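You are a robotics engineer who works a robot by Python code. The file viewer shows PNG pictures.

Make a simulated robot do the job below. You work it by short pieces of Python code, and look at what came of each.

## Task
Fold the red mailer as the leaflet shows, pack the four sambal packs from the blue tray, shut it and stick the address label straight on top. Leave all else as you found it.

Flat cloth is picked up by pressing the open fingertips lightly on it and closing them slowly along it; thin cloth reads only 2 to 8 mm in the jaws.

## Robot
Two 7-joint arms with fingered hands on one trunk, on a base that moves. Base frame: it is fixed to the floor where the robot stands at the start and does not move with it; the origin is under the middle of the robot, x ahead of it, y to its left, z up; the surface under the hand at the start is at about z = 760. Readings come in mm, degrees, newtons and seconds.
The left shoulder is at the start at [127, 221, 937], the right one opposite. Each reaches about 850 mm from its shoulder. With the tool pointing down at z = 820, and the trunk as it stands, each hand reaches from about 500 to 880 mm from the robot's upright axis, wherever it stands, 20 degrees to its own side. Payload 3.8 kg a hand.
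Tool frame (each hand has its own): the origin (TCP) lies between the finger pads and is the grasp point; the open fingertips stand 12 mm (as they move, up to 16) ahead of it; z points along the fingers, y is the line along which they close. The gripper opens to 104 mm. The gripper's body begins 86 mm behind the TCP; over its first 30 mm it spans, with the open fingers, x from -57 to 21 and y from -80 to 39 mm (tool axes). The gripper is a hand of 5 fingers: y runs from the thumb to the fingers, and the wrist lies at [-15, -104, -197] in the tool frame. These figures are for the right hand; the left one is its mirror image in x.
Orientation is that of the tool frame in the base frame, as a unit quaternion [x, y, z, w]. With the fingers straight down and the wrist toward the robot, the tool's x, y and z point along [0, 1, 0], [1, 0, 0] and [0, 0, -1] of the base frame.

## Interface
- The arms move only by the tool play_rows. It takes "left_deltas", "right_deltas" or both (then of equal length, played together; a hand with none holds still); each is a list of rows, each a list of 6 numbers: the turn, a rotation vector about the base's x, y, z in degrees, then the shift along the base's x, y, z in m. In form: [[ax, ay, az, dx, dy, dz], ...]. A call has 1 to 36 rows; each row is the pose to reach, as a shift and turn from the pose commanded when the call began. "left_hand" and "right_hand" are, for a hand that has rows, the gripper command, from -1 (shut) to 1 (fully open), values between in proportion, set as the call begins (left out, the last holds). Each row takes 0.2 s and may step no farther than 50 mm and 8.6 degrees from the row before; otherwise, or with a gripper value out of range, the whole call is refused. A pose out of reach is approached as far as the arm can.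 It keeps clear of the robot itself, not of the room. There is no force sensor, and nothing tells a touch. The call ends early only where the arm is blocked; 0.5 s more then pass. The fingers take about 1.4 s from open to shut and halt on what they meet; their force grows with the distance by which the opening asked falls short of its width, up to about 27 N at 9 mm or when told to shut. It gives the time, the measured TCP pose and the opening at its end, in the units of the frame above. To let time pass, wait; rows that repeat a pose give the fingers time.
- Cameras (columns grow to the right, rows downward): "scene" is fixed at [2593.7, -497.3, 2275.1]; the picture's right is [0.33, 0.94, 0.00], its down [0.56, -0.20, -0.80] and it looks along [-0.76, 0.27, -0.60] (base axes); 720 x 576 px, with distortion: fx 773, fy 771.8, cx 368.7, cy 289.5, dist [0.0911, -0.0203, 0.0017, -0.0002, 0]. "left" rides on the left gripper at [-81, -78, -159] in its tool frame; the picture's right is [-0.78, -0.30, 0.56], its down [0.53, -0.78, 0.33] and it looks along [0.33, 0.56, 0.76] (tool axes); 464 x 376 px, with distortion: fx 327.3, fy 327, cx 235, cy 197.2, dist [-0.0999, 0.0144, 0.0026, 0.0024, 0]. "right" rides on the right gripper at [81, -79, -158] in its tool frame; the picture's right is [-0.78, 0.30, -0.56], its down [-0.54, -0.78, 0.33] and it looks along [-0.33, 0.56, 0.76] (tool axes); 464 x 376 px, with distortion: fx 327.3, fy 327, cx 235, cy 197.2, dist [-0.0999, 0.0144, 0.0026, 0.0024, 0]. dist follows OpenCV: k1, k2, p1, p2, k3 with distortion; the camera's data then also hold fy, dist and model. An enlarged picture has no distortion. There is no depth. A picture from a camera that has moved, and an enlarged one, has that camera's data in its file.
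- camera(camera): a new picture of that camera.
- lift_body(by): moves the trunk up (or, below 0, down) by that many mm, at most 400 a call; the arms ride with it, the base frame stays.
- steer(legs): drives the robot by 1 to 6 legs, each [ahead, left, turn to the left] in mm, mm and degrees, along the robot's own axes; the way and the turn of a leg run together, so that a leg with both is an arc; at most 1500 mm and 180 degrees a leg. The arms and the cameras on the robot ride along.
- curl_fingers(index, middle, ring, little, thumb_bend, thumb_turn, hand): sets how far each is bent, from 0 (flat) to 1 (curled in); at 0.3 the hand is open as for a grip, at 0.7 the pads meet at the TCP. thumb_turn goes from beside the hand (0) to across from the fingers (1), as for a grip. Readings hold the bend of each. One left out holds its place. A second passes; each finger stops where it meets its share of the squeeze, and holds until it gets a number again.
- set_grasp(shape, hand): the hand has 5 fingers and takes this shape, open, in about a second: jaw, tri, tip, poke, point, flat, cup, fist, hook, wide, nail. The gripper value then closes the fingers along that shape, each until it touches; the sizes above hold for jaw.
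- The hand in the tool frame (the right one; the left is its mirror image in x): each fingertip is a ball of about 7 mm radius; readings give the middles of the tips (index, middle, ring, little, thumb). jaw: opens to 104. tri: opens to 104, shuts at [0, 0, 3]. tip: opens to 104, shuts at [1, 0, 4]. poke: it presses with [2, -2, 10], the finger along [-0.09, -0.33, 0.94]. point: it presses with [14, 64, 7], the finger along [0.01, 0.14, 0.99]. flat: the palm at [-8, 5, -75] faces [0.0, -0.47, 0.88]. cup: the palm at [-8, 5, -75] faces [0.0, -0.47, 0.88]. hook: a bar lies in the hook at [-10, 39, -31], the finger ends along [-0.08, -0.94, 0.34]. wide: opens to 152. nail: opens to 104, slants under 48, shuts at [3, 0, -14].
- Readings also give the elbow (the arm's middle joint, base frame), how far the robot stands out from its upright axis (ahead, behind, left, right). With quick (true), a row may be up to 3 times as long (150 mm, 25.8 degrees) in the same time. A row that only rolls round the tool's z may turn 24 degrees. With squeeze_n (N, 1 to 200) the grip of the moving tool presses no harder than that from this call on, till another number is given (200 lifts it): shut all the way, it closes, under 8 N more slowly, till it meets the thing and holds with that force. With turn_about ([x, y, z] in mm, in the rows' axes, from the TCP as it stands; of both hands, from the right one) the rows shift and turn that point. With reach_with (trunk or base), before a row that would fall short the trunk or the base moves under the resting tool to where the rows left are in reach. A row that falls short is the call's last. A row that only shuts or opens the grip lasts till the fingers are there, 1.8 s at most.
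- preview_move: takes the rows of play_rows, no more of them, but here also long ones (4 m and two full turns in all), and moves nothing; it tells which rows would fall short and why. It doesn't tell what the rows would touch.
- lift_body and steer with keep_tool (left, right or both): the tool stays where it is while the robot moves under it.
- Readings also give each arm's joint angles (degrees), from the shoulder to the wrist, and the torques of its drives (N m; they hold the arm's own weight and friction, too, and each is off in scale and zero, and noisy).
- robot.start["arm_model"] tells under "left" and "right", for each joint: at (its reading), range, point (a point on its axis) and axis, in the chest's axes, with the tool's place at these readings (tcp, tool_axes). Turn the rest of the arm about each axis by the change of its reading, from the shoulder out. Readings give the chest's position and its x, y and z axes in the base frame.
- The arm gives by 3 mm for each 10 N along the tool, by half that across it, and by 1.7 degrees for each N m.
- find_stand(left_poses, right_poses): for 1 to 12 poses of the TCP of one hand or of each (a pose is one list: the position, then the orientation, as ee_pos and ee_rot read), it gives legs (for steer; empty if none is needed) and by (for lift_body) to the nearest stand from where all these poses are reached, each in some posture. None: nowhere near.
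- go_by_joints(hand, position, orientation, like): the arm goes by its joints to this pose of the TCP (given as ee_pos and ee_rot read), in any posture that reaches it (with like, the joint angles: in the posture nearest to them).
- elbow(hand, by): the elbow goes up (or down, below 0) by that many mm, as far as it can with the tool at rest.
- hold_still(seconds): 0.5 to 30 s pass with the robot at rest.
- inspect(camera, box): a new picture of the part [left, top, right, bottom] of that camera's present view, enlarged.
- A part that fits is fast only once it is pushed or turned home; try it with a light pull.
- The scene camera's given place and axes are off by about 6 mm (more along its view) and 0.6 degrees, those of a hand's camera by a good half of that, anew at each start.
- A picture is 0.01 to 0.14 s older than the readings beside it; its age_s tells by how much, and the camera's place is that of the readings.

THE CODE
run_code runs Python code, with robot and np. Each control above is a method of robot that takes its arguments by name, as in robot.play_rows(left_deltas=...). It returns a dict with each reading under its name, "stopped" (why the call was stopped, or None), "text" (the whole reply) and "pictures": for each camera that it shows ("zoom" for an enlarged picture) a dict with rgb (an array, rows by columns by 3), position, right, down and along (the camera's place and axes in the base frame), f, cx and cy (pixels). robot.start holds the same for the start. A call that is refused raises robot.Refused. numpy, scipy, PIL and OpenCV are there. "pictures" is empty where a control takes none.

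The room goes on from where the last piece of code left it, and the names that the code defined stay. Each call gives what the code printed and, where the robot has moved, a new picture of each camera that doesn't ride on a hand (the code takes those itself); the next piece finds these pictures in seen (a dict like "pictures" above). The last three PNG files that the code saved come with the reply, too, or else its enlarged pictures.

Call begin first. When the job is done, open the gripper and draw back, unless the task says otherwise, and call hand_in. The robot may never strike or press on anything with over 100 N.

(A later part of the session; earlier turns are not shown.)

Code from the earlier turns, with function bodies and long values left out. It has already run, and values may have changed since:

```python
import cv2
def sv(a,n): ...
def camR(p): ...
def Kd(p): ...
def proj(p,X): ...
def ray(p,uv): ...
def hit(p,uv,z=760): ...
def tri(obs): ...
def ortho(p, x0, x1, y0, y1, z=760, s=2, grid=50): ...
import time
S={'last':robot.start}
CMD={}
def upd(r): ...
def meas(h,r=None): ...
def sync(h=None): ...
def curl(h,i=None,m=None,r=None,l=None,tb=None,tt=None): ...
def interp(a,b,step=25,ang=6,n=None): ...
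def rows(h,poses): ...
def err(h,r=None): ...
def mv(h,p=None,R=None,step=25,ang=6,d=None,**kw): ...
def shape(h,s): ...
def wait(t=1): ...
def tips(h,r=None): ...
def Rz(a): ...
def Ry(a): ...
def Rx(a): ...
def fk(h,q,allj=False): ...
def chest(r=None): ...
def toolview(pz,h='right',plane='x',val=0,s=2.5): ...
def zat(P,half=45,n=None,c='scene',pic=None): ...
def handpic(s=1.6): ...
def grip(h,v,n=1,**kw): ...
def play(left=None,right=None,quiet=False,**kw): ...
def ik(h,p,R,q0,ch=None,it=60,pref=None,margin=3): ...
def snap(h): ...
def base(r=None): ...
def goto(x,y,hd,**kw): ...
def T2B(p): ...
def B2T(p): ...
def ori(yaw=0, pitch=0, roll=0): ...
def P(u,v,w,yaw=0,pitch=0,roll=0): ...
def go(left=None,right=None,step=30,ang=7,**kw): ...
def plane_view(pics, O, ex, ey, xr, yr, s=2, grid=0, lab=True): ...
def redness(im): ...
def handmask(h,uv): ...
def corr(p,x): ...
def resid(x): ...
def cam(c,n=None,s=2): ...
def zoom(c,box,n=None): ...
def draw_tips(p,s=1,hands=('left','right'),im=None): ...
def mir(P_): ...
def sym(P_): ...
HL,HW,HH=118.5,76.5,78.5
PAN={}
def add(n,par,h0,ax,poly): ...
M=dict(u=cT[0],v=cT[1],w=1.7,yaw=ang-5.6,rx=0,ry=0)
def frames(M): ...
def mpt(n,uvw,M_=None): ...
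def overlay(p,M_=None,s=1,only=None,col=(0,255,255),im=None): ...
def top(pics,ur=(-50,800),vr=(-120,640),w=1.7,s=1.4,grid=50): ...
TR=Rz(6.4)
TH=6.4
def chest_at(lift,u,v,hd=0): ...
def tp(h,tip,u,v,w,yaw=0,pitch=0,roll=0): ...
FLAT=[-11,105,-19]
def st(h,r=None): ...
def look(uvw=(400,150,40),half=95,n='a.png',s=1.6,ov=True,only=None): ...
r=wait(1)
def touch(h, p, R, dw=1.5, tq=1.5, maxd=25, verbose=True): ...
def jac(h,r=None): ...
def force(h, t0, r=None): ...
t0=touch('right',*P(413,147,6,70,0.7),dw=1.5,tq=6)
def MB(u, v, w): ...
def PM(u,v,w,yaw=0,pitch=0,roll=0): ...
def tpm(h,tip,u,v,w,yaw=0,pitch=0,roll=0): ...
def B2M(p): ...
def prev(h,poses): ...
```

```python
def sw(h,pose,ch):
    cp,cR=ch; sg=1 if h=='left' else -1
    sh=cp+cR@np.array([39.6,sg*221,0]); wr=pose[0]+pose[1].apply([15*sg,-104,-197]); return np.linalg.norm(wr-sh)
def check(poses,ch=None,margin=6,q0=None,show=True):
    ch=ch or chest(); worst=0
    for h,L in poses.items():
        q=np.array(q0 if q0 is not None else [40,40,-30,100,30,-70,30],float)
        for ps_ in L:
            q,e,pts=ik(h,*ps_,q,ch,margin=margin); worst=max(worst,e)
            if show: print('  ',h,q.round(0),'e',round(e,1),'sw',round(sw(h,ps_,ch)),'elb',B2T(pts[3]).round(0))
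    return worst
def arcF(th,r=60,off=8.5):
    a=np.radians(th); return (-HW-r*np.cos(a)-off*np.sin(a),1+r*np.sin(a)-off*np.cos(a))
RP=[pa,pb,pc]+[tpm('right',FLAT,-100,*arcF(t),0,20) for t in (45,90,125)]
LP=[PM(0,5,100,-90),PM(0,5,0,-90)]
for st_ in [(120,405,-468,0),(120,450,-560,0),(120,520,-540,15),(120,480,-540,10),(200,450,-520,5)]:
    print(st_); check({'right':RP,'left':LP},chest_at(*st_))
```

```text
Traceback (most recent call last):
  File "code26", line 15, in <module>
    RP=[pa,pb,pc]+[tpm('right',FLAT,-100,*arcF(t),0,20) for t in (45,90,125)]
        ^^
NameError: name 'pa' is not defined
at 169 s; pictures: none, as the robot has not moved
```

```python
pa=tpm('right',FLAT,-100,-190,60,0,20); pb=tpm('right',FLAT,-100,-180,-25,0,20); pc=tpm('right',FLAT,-100,-137,-22,0,20)
RP=[pa,pb,pc]+[tpm('right',FLAT,-100,*arcF(t),0,20) for t in (45,90,125)]
LP=[PM(0,5,100,-90),PM(0,5,0,-90)]
for st_ in [(120,405,-468,0),(120,450,-560,0),(120,520,-540,15),(200,450,-520,5)]:
    print(st_); check({'right':RP,'left':LP},chest_at(*st_))
print(S['last']['trunk travel left (down, up)'],S['last']['chest position'])
```

```text
(120, 405, -468, 0)
   right [  4.  33. -62. 138. -40. -67.  51.] e 44.9 sw 231 elb [ 761. -426.   63.]
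   right [  3.  41. -59. 133. -35. -55.  58.] e 0.2 sw 303 elb [ 798. -426.   86.]
   right [ 10.  36. -58. 129. -28. -55.  54.] e 0.0 sw 324 elb [ 776. -399.   70.]
   right [ 14.  34. -57. 136. -20. -65.  47.] e 0.1 sw 289 elb [ 769. -377.   67.]
   right [ 21.  28. -55. 133. -13. -69.  43.] e 0.0 sw 306 elb [ 743. -344.   59.]
   right [ 25.  24. -54. 126. -10. -67.  42.] e 0.0 sw 338 elb [ 724. -322.   57.]
   left [ 74.  14. -46.  71.  67. -77. -28.] e 0.1 sw 541 elb [ 134. -137.  203.]
   left [ 66.  13. -48.  65.  64. -68. -35.] e 0.0 sw 555 elb [ 140. -156.  167.]
(120, 450, -560, 0)
   right [ 21.  28. -56. 133. -14. -69.  44.] e 0.1 sw 305 elb [ 787. -435.   59.]
   right [ 18.  28. -58. 119. -21. -55.  50.] e 0.0 sw 366 elb [ 785. -452.   55.]
   right [ 24.  23. -57. 113. -17. -55.  48.] e 0.0 sw 395 elb [ 762. -423.   53.]
   right [ 29.  21. -56. 118. -10. -64.  43.] e 0.1 sw 370 elb [ 755. -399.   58.]
   right [ 35.  17. -54. 113.  -6. -65.  40.] e 0.0 sw 393 elb [ 732. -367.   64.]
   right [ 39.  13. -54. 104.  -4. -62.  39.] e 0.0 sw 428 elb [ 713. -348.   71.]
   left [ 95.  -3. -42.  12.  73. -72. -60.] e 0.3 sw 623 elb [ 264. -202.  308.]
   left [ 86.  -3. -43.  13.  74. -63. -65.] e 9.8 sw 635 elb [ 264. -208.  260.]
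(120, 520, -540, 15)
   right [ 19.  27. -59. 135. -27. -80.  55.] e 0.0 sw 296 elb [ 812. -345.   55.]
   right [ 16.  28. -60. 121. -33. -68.  64.] e 0.0 sw 356 elb [ 820. -356.   55.]
   right [ 22.  25. -58. 116. -27. -66.  61.] e 0.0 sw 380 elb [ 799. -335.   53.]
   right [ 26.  24. -56. 122. -21. -74.  55.] e 0.1 sw 353 elb [ 787. -317.   56.]
   right [ 32.  20. -53. 118. -15. -75.  51.] e 0.0 sw 372 elb [ 763. -292.   62.]
   right [ 35.  17. -51. 110. -13. -71.  50.] e 0.0 sw 404 elb [ 746. -278.   67.]
   left [ 88.  -4. -53.  33.  79. -72. -55.] e 39.6 sw 658 elb [ 256. -246.  268.]
   left [ 81.  -2. -63.  33.  86. -62. -60.] e 54.2 sw 669 elb [ 253. -257.  228.]
(200, 450, -520, 5)
   right [  3.  31. -53. 124. -27. -55.  53.] e 0.0 sw 346 elb [ 794. -452.  149.]
   right [  2.  26. -53. 107. -36. -43.  61.] e 0.3 sw 418 elb [ 774. -458.  140.]
   right [  9.  22. -53. 101. -31. -43.  58.] e 0.0 sw 441 elb [ 753. -428.  134.]
   right [ 12.  24. -53. 110. -22. -51.  51.] e 0.1 sw 405 elb [ 759. -411.  139.]
   right [ 19.  20. -52. 107. -17. -54.  48.] e 0.0 sw 419 elb [ 739. -380.  141.]
   right [ 23.  16. -52.  99. -14. -51.  47.] e 0.0 sw 450 elb [ 718. -358.  144.]
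   left [ 76.   0. -57.  29.  81. -62. -56.] e 24.3 sw 643 elb [ 226. -221.  327.]
   left [ 69.   3. -70.  33.  92. -50. -59.] e 59.4 sw 668 elb [ 214. -239.  284.]
[-170.0, 286.0] [846.5, -589.6, 1094.6]
at 169 s; pictures: none, as the robot has not moved
```

```python
def stand(u,v,hd=0,**kw):
    b=T2B([u,v,0]); r=goto(b[0],b[1],TH+90+hd,**kw); print('stand',B2T([*base()[:2],760])[:2],base()[2]-TH-90); return r
stand(405,-503)
go(left=PM(0,5,110,-90),right=tpm('right',FLAT,-100,-150,75,0,20))
go(right=tpm('right',FLAT,-100,-178,30,0,20),quiet=True)
go(right=pb,step=15); go(right=pc,step=10)
print(S['last']['left_fingertips'])
tL=touch('left',*PM(0,5,6,-90,0.7),dw=2,tq=9); st('left')
print(B2M(tips('right')))
look();cam('left','b.png');cam('right','c.png');
```

```text
base None [852.5, -660.3, 96.3] [683.0, 330.0, 509.0, 487.0]
stand [ 399.7 -508.3] -0.10000000000000853
STOP None | ['right hand out of reach, approached as far as the arm can: row 2 (row 2: joint 4 at its end (1 is at the shoulder); short by 12.0 mm and 1.0 degrees)']
left err [-225.7  -82.7  121.9] [ 3.3 -2.5 38.7]
right err [86.2 49.3 53.4] [-2.1 -2.  12.3]
Traceback (most recent call last):
  File "code28", line 5, in <module>
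    go(left=PM(0,5,110,-90),right=tpm('right',FLAT,-100,-150,75,0,20))
    ~~^^^^^^^^^^^^^^^^^^^^^^^^^^^^^^^^^^^^^^^^^^^^^^^^^^^^^^^^^^^^^^^^
  File "code15", line 12, in go
    return play(**{k:interp(CMD[k],T[k],n=n) for k in T},**kw)
  File "code12", line 15, in play
    raise RuntimeError('move ended short')
RuntimeError: move ended short
at 171 s; pictures: scene
```

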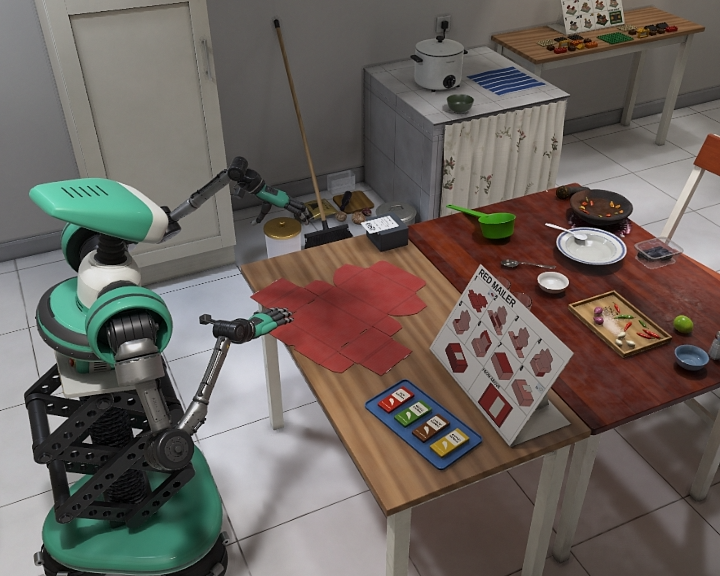

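```python
def swpath(h,T,n=6): return [round(sw(h,x,chest())) for x in [CMD[h]]+interp(CMD[h],T,n=n)]
w1=tp('right',FLAT,430,30,70,28,20); w2=tpm('right',FLAT,-100,-140,45,0,20)
print(swpath('right',w1))
go(right=w1); print(swpath('right',w2))
go(left=PM(0,5,110,-90),right=w2)
go(right=tpm('right',FLAT,-100,-178,25,0,20),quiet=True)
go(right=pb,step=15); go(right=pc,step=10)
print(S['last']['left_fingertips'])
tL=touch('left',*PM(0,5,6,-90,0.7),dw=2,tq=9); st('left')
print(B2M(tips('right')))
look();cam('left','b.png');cam('right','c.png');
```

```text
[254, 259, 265, 272, 280, 288, 296]
right [ 867.6 -204.   777.9] err [2.  0.2 1.7] [ 0.  -0.  -0.1] q [  6.  30. -26. 135.  11. -57.  16.]
[296, 293, 292, 291, 291, 292, 294]
left [793.   -2.5 869.7] err [ 2.1  0.3 -0.3] [-0.2 -0.3 -0.3] q [ 78.   7. -42.  57.  64. -78. -35.]
right [ 812.9 -265.2  752.1] err [ 1.8 -1.3  0.9] [-0.3 -0.1  0. ] q [ -4.  18. -38. 136. -16. -58.  22.]
right [ 832.8 -299.4  682.1] err [ 1.9 -0.7  0.9] [-0.2 -0.3 -0.2] q [-15.  23. -36. 130. -23. -43.  28.]
right [ 811.3 -261.3  684.8] err [ 1.6 -0.1  0.6] [-0.2 -0.3 -0.2] q [ -6.  19. -38. 125. -19. -46.  26.]
[[-5.6, 82.0, -13.6], [10.9, 83.7, -12.4], [27.8, 84.8, -16.6], [45.4, 75.3, -34.9], [0.7, -83.7, -14.7]]
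[(np.float64(4.0), np.float64(0.4), np.float64(1.0)), (np.float64(2.0), np.float64(0.2), np.float64(0.7)), (np.float64(0.0), np.float64(1.2), np.float64(1.2)), (np.float64(-2.0), np.float64(-0.4), np.float64(1.0)), (np.float64(-4.0), np.float64(0.9), np.float64(1.0)), (np.float64(-6.0), np.float64(1.6), np.float64(3.1)), (np.float64(-8.0), np.float64(3.2), np.float64(5.5)), (np.float64(-10.0), np.float64(3.4), np.float64(7.3)), (np.float64(-12.0), np.float64(5.8), np.float64(9.6))]
left cmd [411.7 152.  -12. ] err [0.6 0.1 6.6] [-0.2  0.   0.1] tipw [ 9.1  8.6 12.  30.2  8.1] tq [10.1 -1.2  1.1  5.   0.2  0.1 -0.1]
[[-121.7 -149.3  -19.3]
 [ -98.  -137.2  -22.6]
 [ -76.3 -146.5  -19.2]
 [ -53.8 -172.8  -15.3]
 [-150.  -194.   -12.5]]
at 185 s; pictures: scene, a.png, b.png, c.png
```

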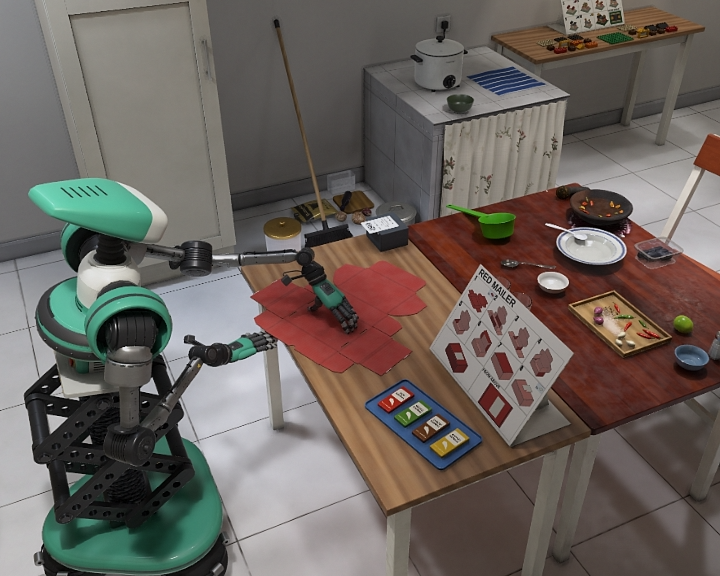

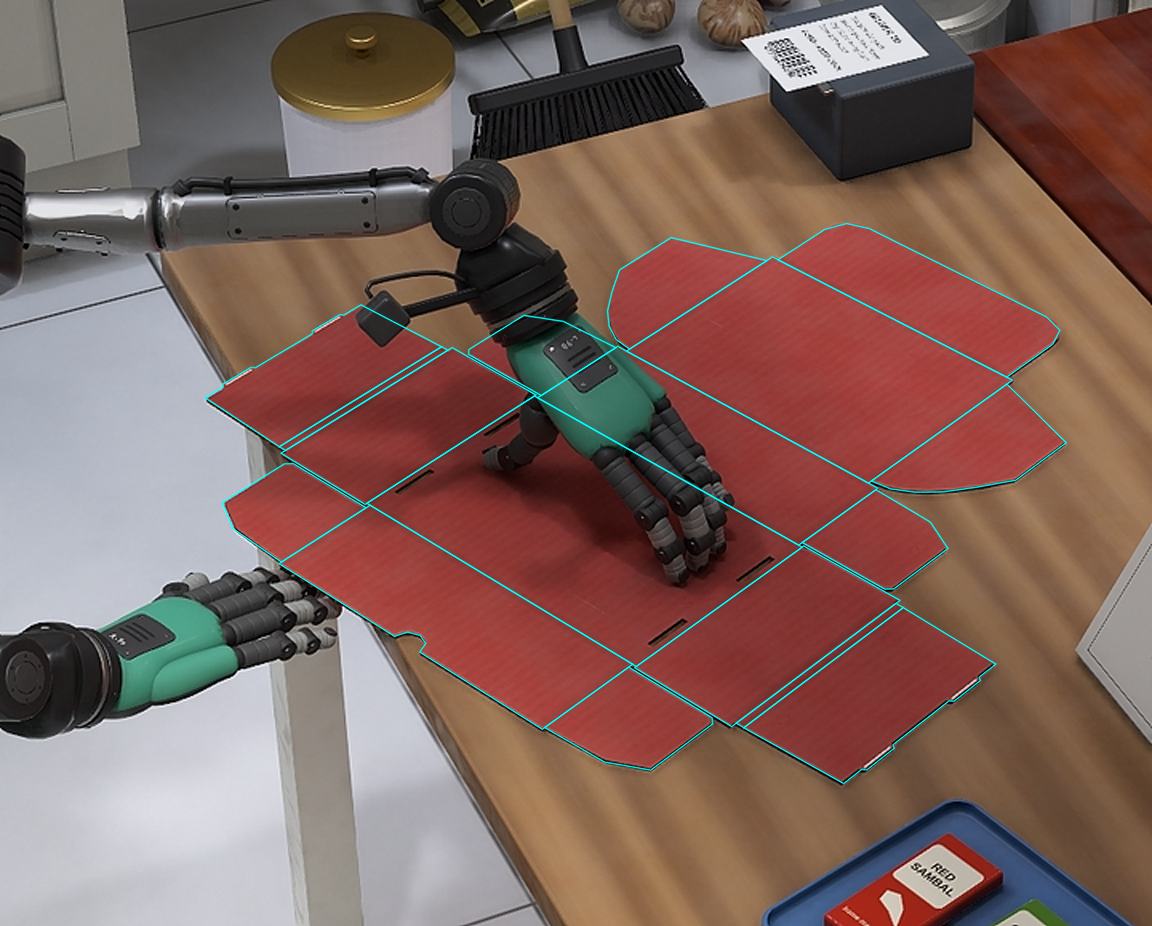

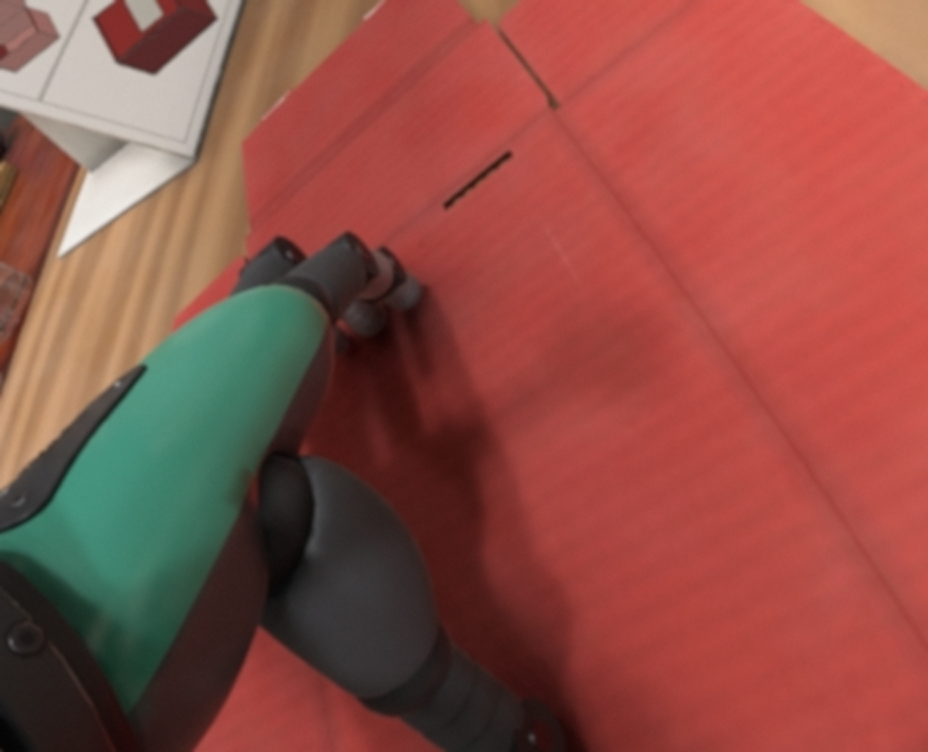

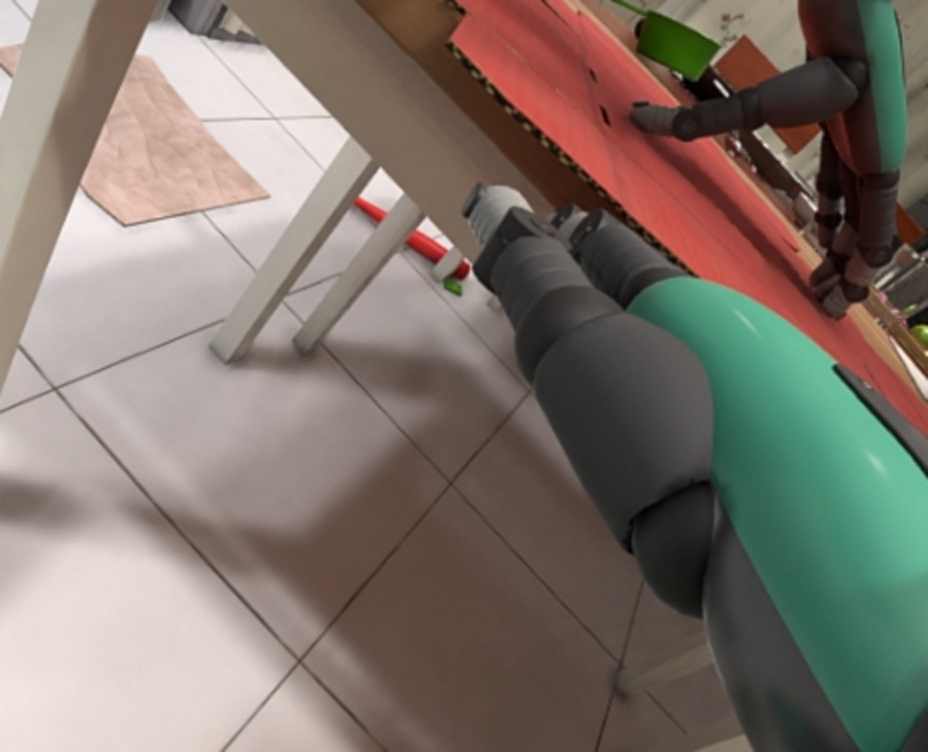

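```python
def poseF(t,u=-100,r=60): return tpm('right',FLAT,u,*arcF(t,r),0,20)
tR=np.array(S['last']['right_joint torques'])
play(right=interp(CMD['right'],poseF(0),8)+[poseF(t) for t in range(6,46,6)]); print(force('right',tR))
M['F']=45; z1=look(n=None,half=70,uvw=(380,100,40)); i1=overlay(z1,s=1)
play(right=[poseF(t,-100+(t-45)*0.8) for t in range(48,91,6)]); print(force('right',tR))
M['F']=90; z1=look(n=None,half=70,uvw=(380,100,40)); i2=overlay(z1,s=1)
go(right=tpm('right',FLAT,-64,-165,60,0,20),step=10); wait(1)
z1=look(n=None,half=70,uvw=(380,100,40)); i3=overlay(z1,s=1.5)
sv(np.hstack([i1,i2]),'a.png'); sv(i3,'b.png')
```

```text
right [ 806.4 -253.8  741.1] err [ 1.8 -1.5  0. ] [-0.7 -0.4 -0. ] q [ -2.  17. -38. 132. -15. -57.  22.]
[ 0.6 -2.  -5.2]
right [ 817.1 -201.3  769.3] err [ 1.7 -3.   2.1] [ 0.1 -0.2  0.1] q [  8.  17. -34. 129.  -4. -61.  18.]
[ 0.4 -4.3 -0.1]
right [ 857.  -269.8  767. ] err [ 2.2 -1.9  0.8] [-0.2 -0.3 -0.2] q [ -8.  25. -31. 142.  -9. -58.  21.]
at 192 s; pictures: scene, a.png, b.png
```

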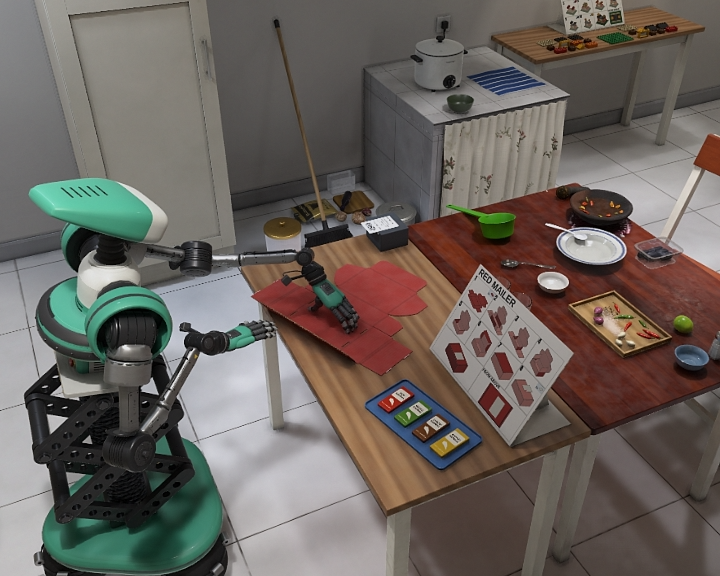

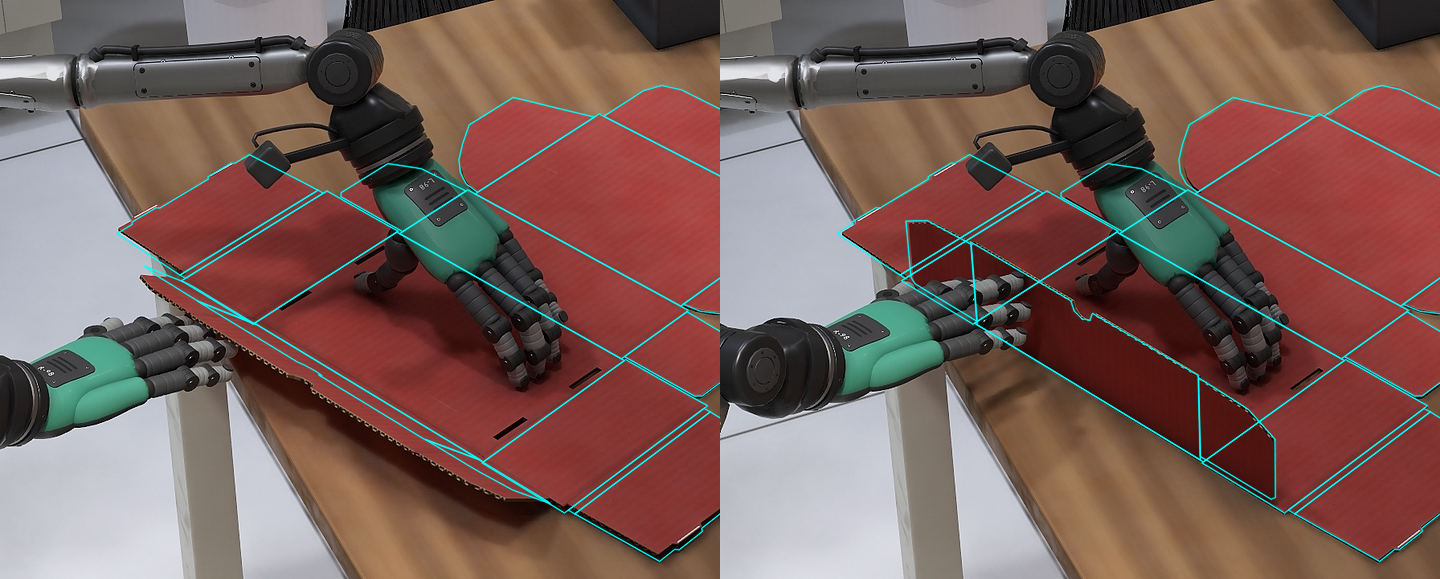

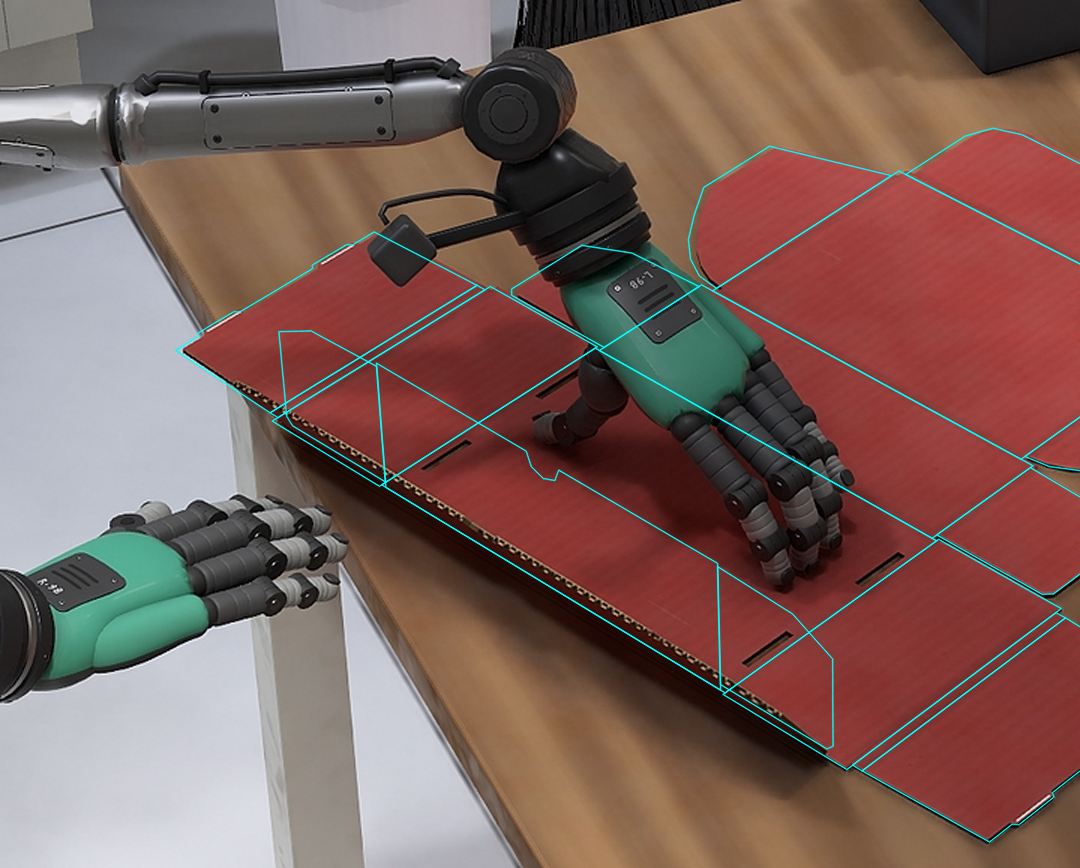

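```python
from scipy.ndimage import map_coordinates, gaussian_filter
from scipy.optimize import minimize
from matplotlib.path import Path as MPath
```

```text
Traceback (most recent call last):
  File "code31", line 4, in <module>
    from matplotlib.path import Path as MPath
ModuleNotFoundError: No module named 'matplotlib'
at 192 s; pictures: none, as the robot has not moved
```

```python
from scipy.ndimage import map_coordinates, gaussian_filter
from scipy.optimize import minimize
def inpoly(pts,poly):
    x,y=pts[:,0],pts[:,1]; ins=np.zeros(len(pts),bool)
    for i in range(len(poly)):
        (x1,y1),(x2,y2)=poly[i,:2],poly[i-1,:2]
        if y1!=y2: ins^=((y1>y)!=(y2>y))&(x<(x2-x1)*(y-y1)/(y2-y1)+x1)
    return ins
EDG={}
for n,pn in PAN.items():
    X=pn['poly']; pts=[];dirs=[]
    for i in range(len(X)):
        a,b=X[i],X[(i+1)%len(X)]; L=np.linalg.norm(b-a)
        if L<1e-6: continue
        k=max(1,int(L/4)); t=(np.arange(k)+.5)/k; pts.append(a+(b-a)*t[:,None]); dirs.append(np.tile((b-a)/L,(k,1)))
    EDG[n]=(np.concatenate(pts),np.concatenate(dirs))
def visible(p,X,Fr,own):
    vis=np.ones(len(X),bool); C=p['position']
    for n,(R,t) in Fr.items():
        if n==own: continue
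        a=(C-t)@R; b=(X-t)@R
        with np.errstate(divide='ignore',invalid='ignore'):
            s=a[2]/(a[2]-b[:,2])
        q=a+(b-a)*s[:,None]; L=np.linalg.norm(b-a,axis=1)
        vis&=~((s>0)&((1-s)*L>3)&inpoly(q,PAN[n]['poly']))
    return vis
def overlay(p,M_=None,s=1,only=None,col=(0,255,255),im=None):
    im=cv2.resize(p['rgb'],None,fx=s,fy=s,interpolation=cv2.INTER_CUBIC) if im is None else im
    Fr=frames(M_ or M)
    for n in PAN:
        if only and n not in only: continue
        R,t=Fr[n]; X=EDG[n][0]@R.T+t; D=EDG[n][1]@R.T; v=visible(p,X,Fr,n)
        a=(proj(p,X[v]-D[v]*.8)+.5)*s-.5; b=(proj(p,X[v]+D[v]*.8)+.5)*s-.5
        for u1,u2 in zip(a,b):
            if max(abs(u1).max(),abs(u2).max())<4000: cv2.line(im,tuple((u1*8).astype(int)),tuple((u2*8).astype(int)),col,1,cv2.LINE_AA,3)
    return im
def gradimg(p,sig):
    key=('g',sig)
    if key not in p:
        f=np.log(p['rgb'].astype(np.float32)+15)
        p[key]=[np.stack([gaussian_filter(f[...,c],sig,order=o) for c in range(3)],-1)*sig for o in((0,1),(1,0))]
    return p[key]
def score(pics,Mm,sig,only=None,vis=None):
    Fr=frames(Mm); tot=0
    for i,p in enumerate(pics):
        gx,gy=gradimg(p,sig)
        for n in (only or PAN):
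            R,t=Fr[n]; X=EDG[n][0]@R.T+t; D=EDG[n][1]@R.T
            v=vis[i][n] if vis else visible(p,X,Fr,n)
            if not v.any(): continue
            uv=proj(p,X[v]); d=proj(p,X[v]+D[v])-uv; L=np.linalg.norm(d,axis=1)+1e-6; d/=L[:,None]
            m1=uv[None,:,0].astype(np.float32); m2=uv[None,:,1].astype(np.float32)
            a=cv2.remap(gx,m1,m2,cv2.INTER_LINEAR)[0]; b=cv2.remap(gy,m1,m2,cv2.INTER_LINEAR)[0]
            gn=np.linalg.norm(-a*d[:,1:]+b*d[:,:1],axis=1); gt=np.linalg.norm(a*d[:,:1]+b*d[:,1:],axis=1)
            tot+=np.tanh(np.maximum(gn-gt,0)/0.12).sum()
    return tot
def desc(n): return [n]+[d for k,pn in PAN.items() if pn['par']==n for d in desc(k)]
def scan(pics,k,lo,hi,step=2,only=None,sig=1.5):
    pics=pics if isinstance(pics,list) else [pics]
    vals=np.arange(lo,hi+.1,step); sc=[score(pics,{**M,k:v},sig,only or desc(k)) for v in vals]
    M[k]=float(vals[int(np.argmax(sc))]); return M[k]
def fit(pics,keys,sigs=(5,2.5,1.3),only=None):
    pics=pics if isinstance(pics,list) else [pics]
    for sig in sigs:
        Fr=frames(M); vis=[{n:visible(p,EDG[n][0]@Fr[n][0].T+Fr[n][1],Fr,n) for n in PAN} for p in pics]
        x0=np.array([M[k] for k in keys],float); sc=np.array([0.3 if k in('yaw','rx','ry') else 0.8 for k in keys])*sig
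        f=lambda x:-score(pics,{**M,**dict(zip(keys,x0+x*sc))},sig,only,vis)
        r=minimize(f,np.zeros(len(keys)),method='Nelder-Mead',options=dict(initial_simplex=np.r_[np.zeros((1,len(keys))),np.eye(len(keys))],xatol=.05,fatol=.05,maxfev=70*len(keys)))
        M.update({k:float(v) for k,v in zip(keys,x0+r.x*sc)})
    print({k:round(M[k],1) for k in keys})
t_=time.time(); z=S['z']; print(scan(z,'F',30,100)); fit(z,['u','v','yaw','F']); print(time.time()-t_)
sv(overlay(z,s=1.5),'a.png')
```

```text
52.0
{'u': 416.9, 'v': 149.5, 'yaw': 23.0, 'F': 51.0}
2.7807202339172363
at 192 s; pictures: a.png
```

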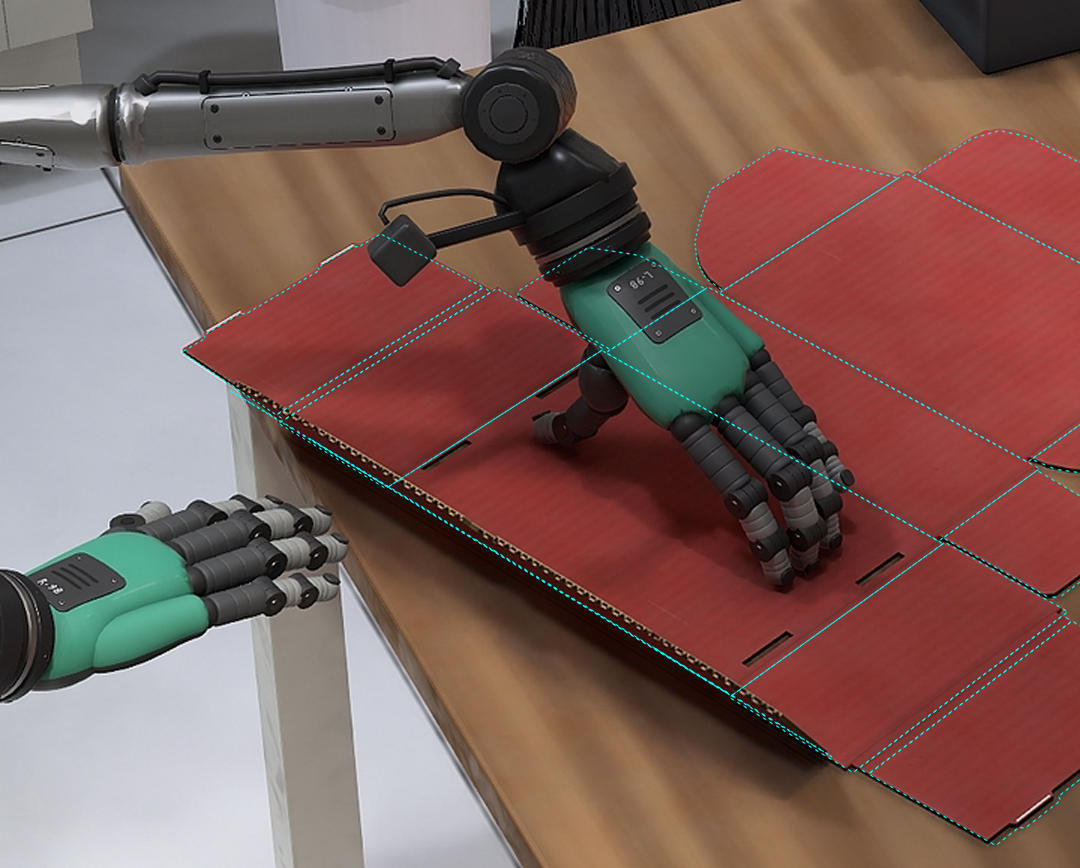

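```python
M.update(u=414.5,v=148.5,yaw=23.1,F=57)
pl=cam('left'); print('F',scan(pl,'F',30,100)); i0=overlay(pl,s=1.5)
go(right=tpm('right',FLAT,-30,-150,35,0,20),step=15,quiet=True)
tR=np.array(S['last']['right_joint torques'])
play(right=interp(CMD['right'],poseF(54,-30),10)+[poseF(t,-30) for t in list(range(60,121,6))+[123]]); print(force('right',tR))
pl=cam('left'); print('F',scan(pl,'F',90,140)); i1=overlay(pl,s=1.5)
play(right=[poseF(t,-30) for t in range(116,70,-8)]); wait(1)
pl=cam('left'); print('F',scan(pl,'F',60,120)); i2=overlay(pl,s=1.5)
sv(np.hstack([i0,i1,i2]),'a.png'); look(n='b.png',half=70,uvw=(380,100,40));
```

```text
F 92.0
right [ 830.8 -152.3  763.9] err [ 2.  -1.6  1.7] [ 0.3  0.1 -0.1] q [ 15.  19. -31. 122.   3. -59.  18.]
[ 4.2 -7.5  2.8]
F 120.0
right [ 854.  -193.7  763.9] err [ 1.4 -1.   0.5] [-0.1 -0.3 -0.1] q [  6.  24. -29. 131.   2. -59.  19.]
F 92.0
at 200 s; pictures: scene, b.png
```

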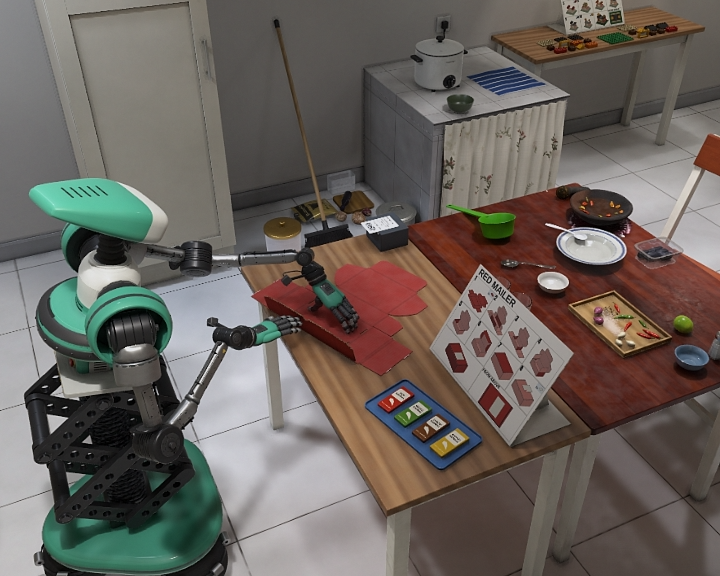

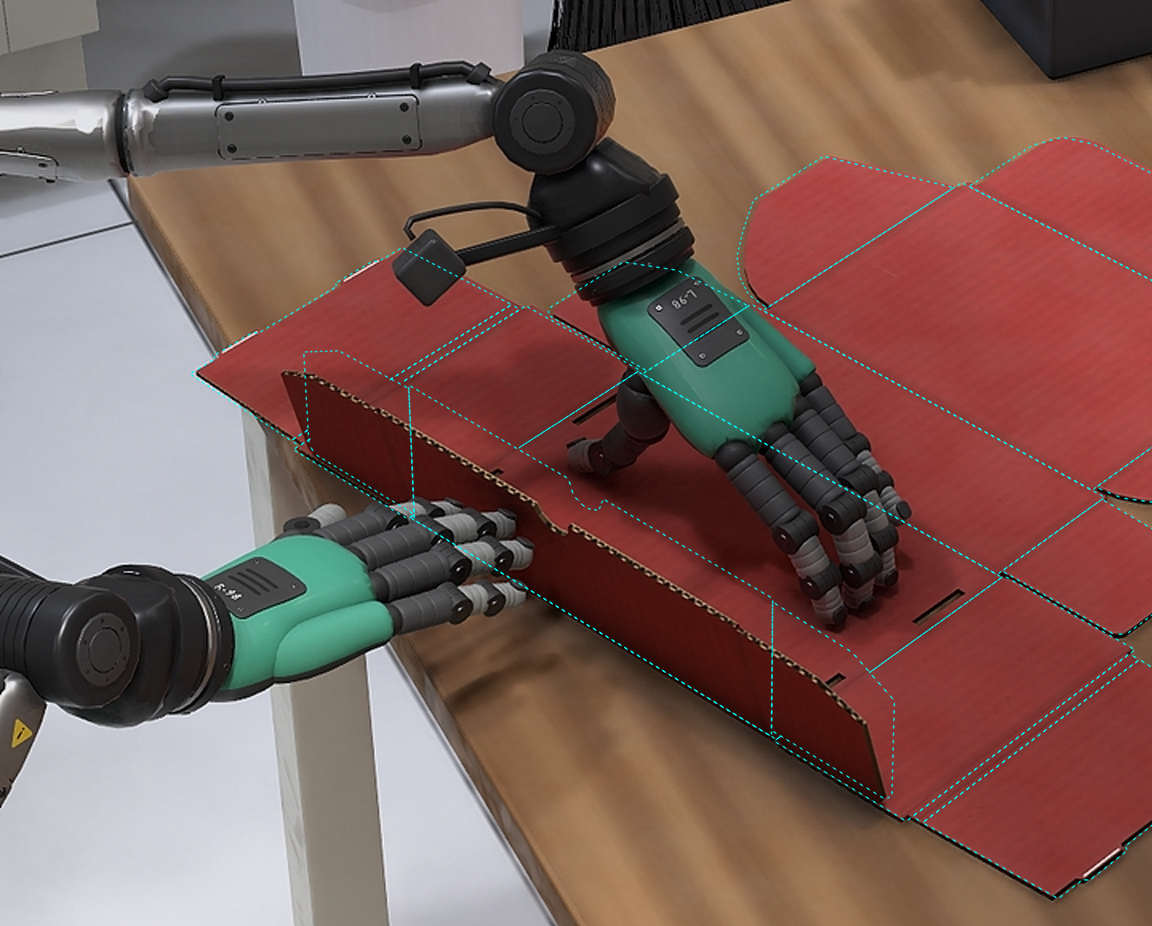

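```python
go(right=tpm('right',FLAT,-30,-150,55,0,20),step=15,quiet=True)
def pick(p,name,uvw,px,key,lo,hi):
    vals=np.arange(lo,hi,.5); d=[np.linalg.norm(proj(p,mpt(name,uvw,{**M,key:v}))-px) for v in vals]
    return vals[int(np.argmin(d))],min(d)
def ticks(p,name,uvw,key,vals,s=1,im=None,col=(255,255,0)):
    im=cv2.resize(p['rgb'],None,fx=s,fy=s,interpolation=cv2.INTER_CUBIC) if im is None else im
    for v in vals:
        uv=(proj(p,mpt(name,uvw,{**M,key:v}))+.5)*s-.5
        if abs(uv).max()<4000:
            cv2.circle(im,tuple(int(round(x)) for x in uv),2,col,-1); cv2.putText(im,str(v),(int(uv[0])+4,int(uv[1])-3),0,.35,col,1)
    return im
ims=[]
for k in range(2):
    z=zat(T2B(MB(110,-90,40)),38); im=ticks(z,'F',(188,-138,0),'F',range(50,121,10)); ticks(z,'F',(11,-155,0),'F',range(50,121,10),im=im); ims.append(im); wait(8)
sv(np.hstack(ims),'a.png')
sv(np.hstack([i0,i1,i2]),'b.png')
```

```text
at 217 s; pictures: scene, a.png
```

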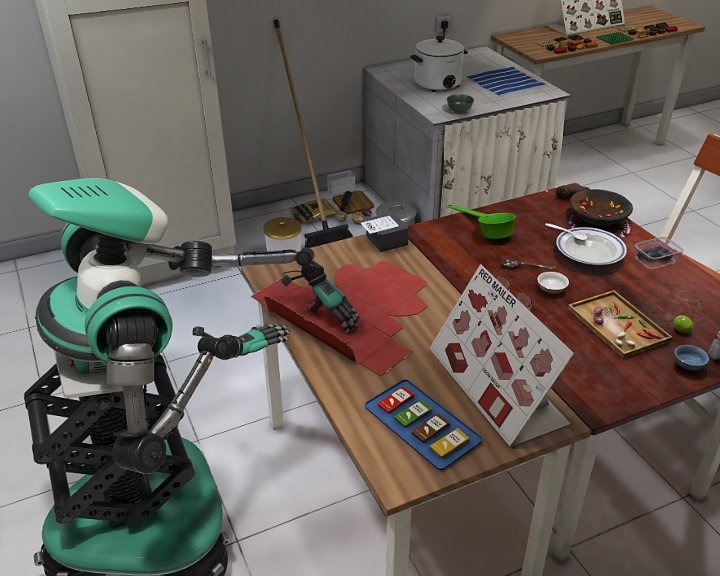

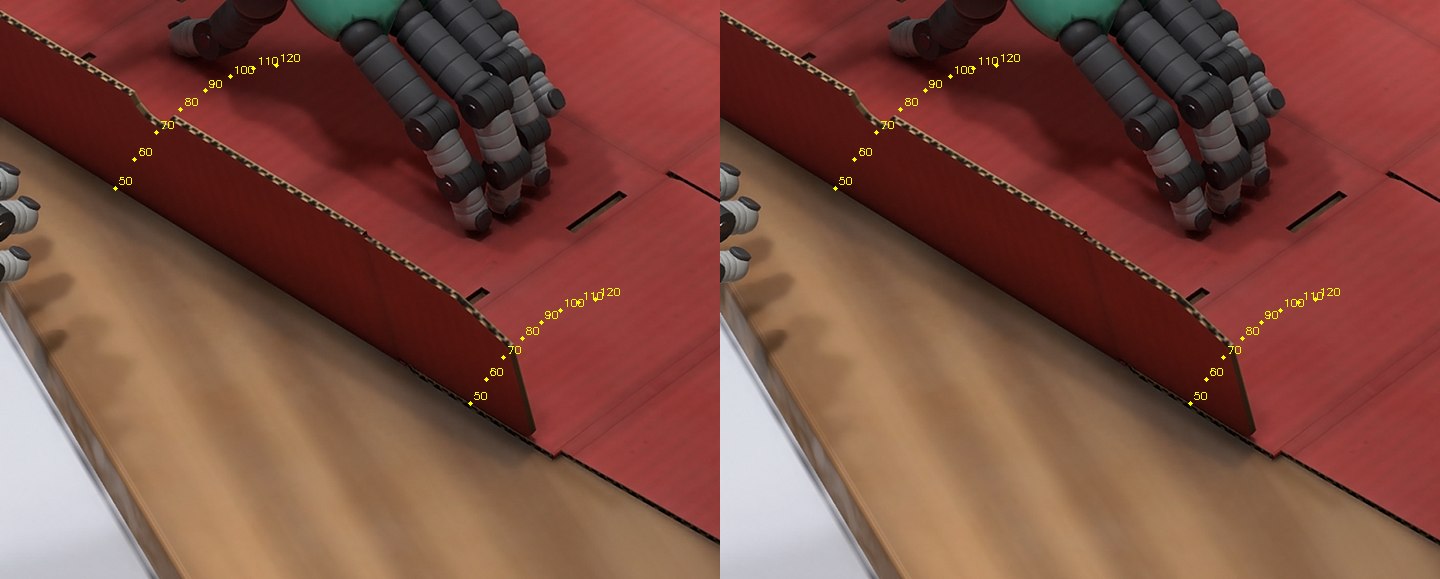

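```python
M['F']=76
go(left=PM(0,5,6,-90,0.7),step=10,quiet=True); go(left=PM(0,32,6,-90,0.7),quiet=True); go(left=PM(0,32,-12,-90,0.7),step=5,quiet=True); st('left')
tR=np.array(S['last']['right_joint torques'])
def poseF(t,u=-100,r=60,pitch=20): return tpm('right',FLAT,u,*arcF(t,r),0,pitch)
play(right=interp(CMD['right'],poseF(72,-10),15)+[poseF(t,-10,60,20-max(0,t-100)/4) for t in list(range(80,141,6))+[144]]); print(force('right',tR))
def seeF(rng):
    z=zat(T2B(MB(90,-70,40)),42); im=ticks(z,'F',(188,-138,0),'F',rng); ticks(z,'F',(115.5,-155,0),'F',rng,im=im); return im
i1=seeF(range(110,161,10))
play(right=[poseF(t,-10,60,20-max(0,t-100)/4) for t in range(136,60,-8)]); wait(.5)
i2=seeF(range(60,121,10)); sv(np.hstack([i1,i2]),'a.png')
```

```text
left cmd [401.9 177.9 -12. ] err [0.7 2.1 5. ] [ 0.  -0.3 -0. ] tipw [ 8.   8.5 11.  30.9  7.4] tq [11.8 -1.6  0.4  5.2 -0.1  0.1 -0.1]
right [ 843.9 -134.5  771.7] err [ 2.3 -1.9  3.7] [ 0.7 -0.  -0.1] q [ 25.  18. -30. 118.  12. -73.  15.]
[ 1.6 -6.6  2.3]
right [ 878.  -194.7  758.6] err [ 2.5 -2.1  1.2] [ 0.2 -0.  -0.2] q [  4.  28. -26. 132.   5. -55.  19.]
at 226 s; pictures: scene, a.png
```

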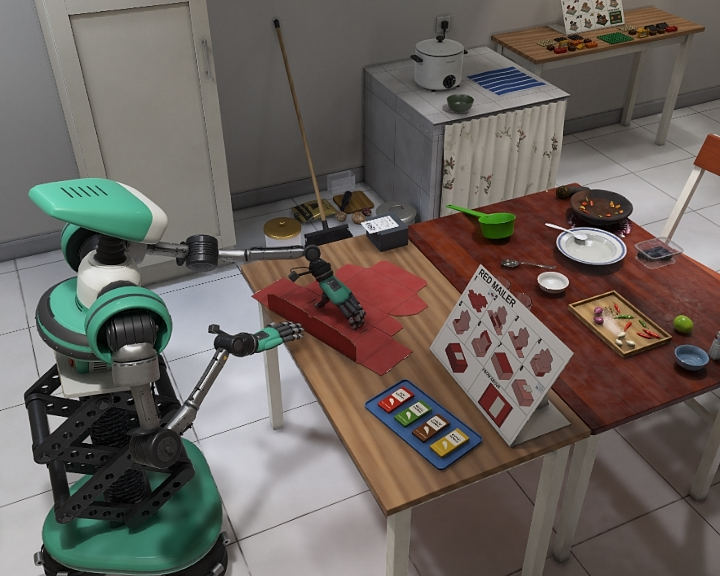

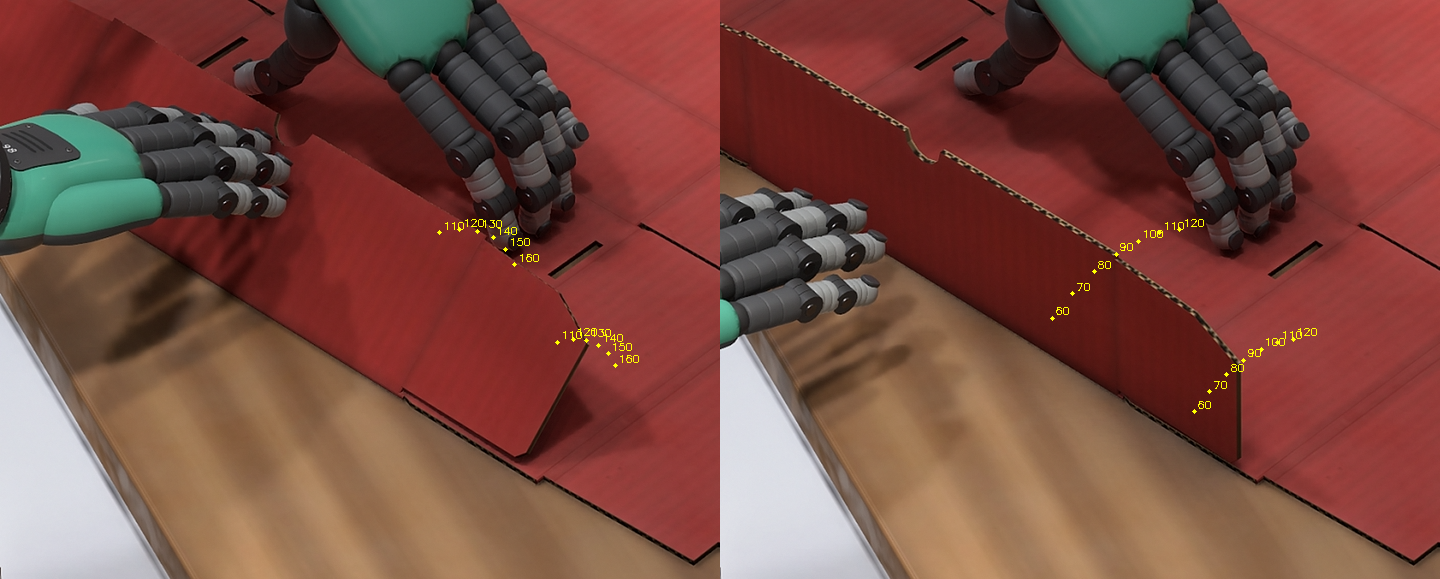

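```python
M['F']=89
MCP=np.array([[6,29,-80],[-11,33,-78],[-28,29,-80],[-44,20,-85]],float); TB=np.array([5,-28,-92.])
def hand_spheres(h,ft):
    ft=np.array(ft,float)*([-1,1,1] if h=='left' else 1); S_=[];names=[]
    def seg(a,b,r0,r1,n,name):
        for t in np.linspace(0,1,n): S_.append(np.r_[a+(b-a)*t,r0+(r1-r0)*t]); names.append(name)
    for i,nm in enumerate(['index','middle','ring','little']):
        a,b=MCP[i],ft[i]; L1,L2=[(46,41),(50,43),(47,41),(40,36)][i]; d=np.linalg.norm(b-a); e=(b-a)/d
        if d<60: L2*=0.8
        x=np.clip((d*d+L1*L1-L2*L2)/(2*d),-L1,L1); hh=np.sqrt(max(L1*L1-x*x,0))*0.85 if d<L1+L2 else 0
        nrm=np.cross(e,[1,0,0]); nrm/=np.linalg.norm(nrm); pip=a+e*min(x,d*.6)+nrm*hh; dip=(pip+b)/2+nrm*hh*0.25
        seg(a,pip,9.5,8.5,5,nm); seg(pip,dip,8.5,8,3,nm); seg(dip,b,8,7,4,nm)
    a,b=TB,ft[4]; d=np.linalg.norm(b-a); e=(b-a)/d; hh=np.sqrt(max(102**2-d*d,0))*0.38
    nrm=np.array([0,-.88,.0])+np.array([0,0,.47]); nrm-=e*(nrm@e); nrm/=np.linalg.norm(nrm)
    if b[0]>35: hh*=.3
    m1=a+e*d*.42+nrm*hh*.9; m2=a+e*d*.78+nrm*hh*.8
    seg(a,(a+m1)/2,15,15,2,'thumb'); seg((a+m1)/2,m1,15,10,3,'thumb'); seg(m1,m2,9.5,8.5,4,'thumb'); seg(m2,b,8.5,7.5,4,'thumb')
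    for x in (6,-11,-28,-43): seg(np.array([x,20,-84.]),np.array([x*.7-5,-42,-116.]),13,16,5,'palm')
    seg(np.array([-15,-62,-140.]),np.array([-15,-80,-165.]),33,35,2,'flange'); seg(np.array([-45,-104,-197.]),np.array([15,-104,-197.]),33,33,3,'wrist')
    seg(np.array([83,-84,-166.]),np.array([83,-84,-166.]),22,22,1,'camera'); seg(np.array([70,-84,-166.]),np.array([15,-85,-170.]),8,8,4,'camera')
    A=np.array(S_); A[:,0]*=(-1 if h=='left' else 1); return A,np.array(names)
def poly_dist(q,poly):
    ins=inpoly(q,poly); a=poly[:,:2]; b=np.roll(a,-1,0); ab=b-a; L=(ab**2).sum(1)+1e-9
    t=np.clip(((q[:,None,:2]-a)*ab).sum(2)/L,0,1); de=np.linalg.norm(q[:,None,:2]-a-t[...,None]*ab,axis=2).min(1)
    return np.sqrt(np.where(ins,0,de)**2+q[:,2]**2)
OBS={'dispenser':([0,465,0],[126,575,75]),'tray':([735,105,0],[1070,330,25]),'leaflet':([648,380,0],[1075,580,300])}
def clear(h,pose,ft=None,M_=None,thr=6,skip=()):
    A,nm=hand_spheres(h,S['last'][h+'_fingertips'] if ft is None else ft); X=pose[0]+pose[1].apply(A[:,:3]); out={}
    for n,(R,t) in frames(M_ or M).items():
        if n in skip: continue
        d=poly_dist((X-t)@R,PAN[n]['poly'])-A[:,3]-1
        for f in set(nm[d<thr]): out[f+'/'+n]=round(float(d[nm==f].min()),1)
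    T=B2T(X); boxes={**OBS,'table':([0,0,-40],[1110,1500,0])}
    for n,(lo,hi) in boxes.items():
        if n in skip: continue
        d=np.linalg.norm(np.maximum(np.maximum(np.array(lo)-T,T-np.array(hi)),0),axis=1)-A[:,3]
        for f in set(nm[d<thr]): out[f+'/'+n]=round(float(d[nm==f].min()),1)
    return {str(k):v for k,v in out.items()}
def clearpath(h,poses,ft=None,M_=None,thr=6,skip=()):
    out={}
    for ps_ in poses:
        for k,v in clear(h,ps_,ft,M_,thr,skip).items(): out[k]=min(v,out.get(k,99))
    return out
def draw_hand(p,h,pose=None,ft=None,s=1,im=None):
    im=cv2.resize(p['rgb'],None,fx=s,fy=s,interpolation=cv2.INTER_CUBIC) if im is None else im
    pose=pose or meas(h); A,nm=hand_spheres(h,S['last'][h+'_fingertips'] if ft is None else ft); X=pose[0]+pose[1].apply(A[:,:3])
    for x,r in zip(X,A[:,3]):
        uv=(proj(p,x)+.5)*s-.5; cv2.circle(im,tuple(int(v) for v in uv),int(r*p['f']/((x-p['position'])@p['along'])*s),(0,255,0),1)
    return im
z=zat(T2B((400,50,80)),80); im=draw_hand(z,'left',s=1.7); draw_hand(z,'right',s=1.7,im=im); sv(im,'a.png')
print(clear('left',meas('left')),clear('right',meas('right')))
```

```text
{'middle/base': -1.2, 'index/base': -1.1, 'ring/base': 2.0, 'thumb/base': -1.6, 'middle/table': 1.5, 'index/table': 1.6, 'ring/table': 4.7, 'thumb/table': 1.1} {}
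at 226 s; pictures: a.png
```

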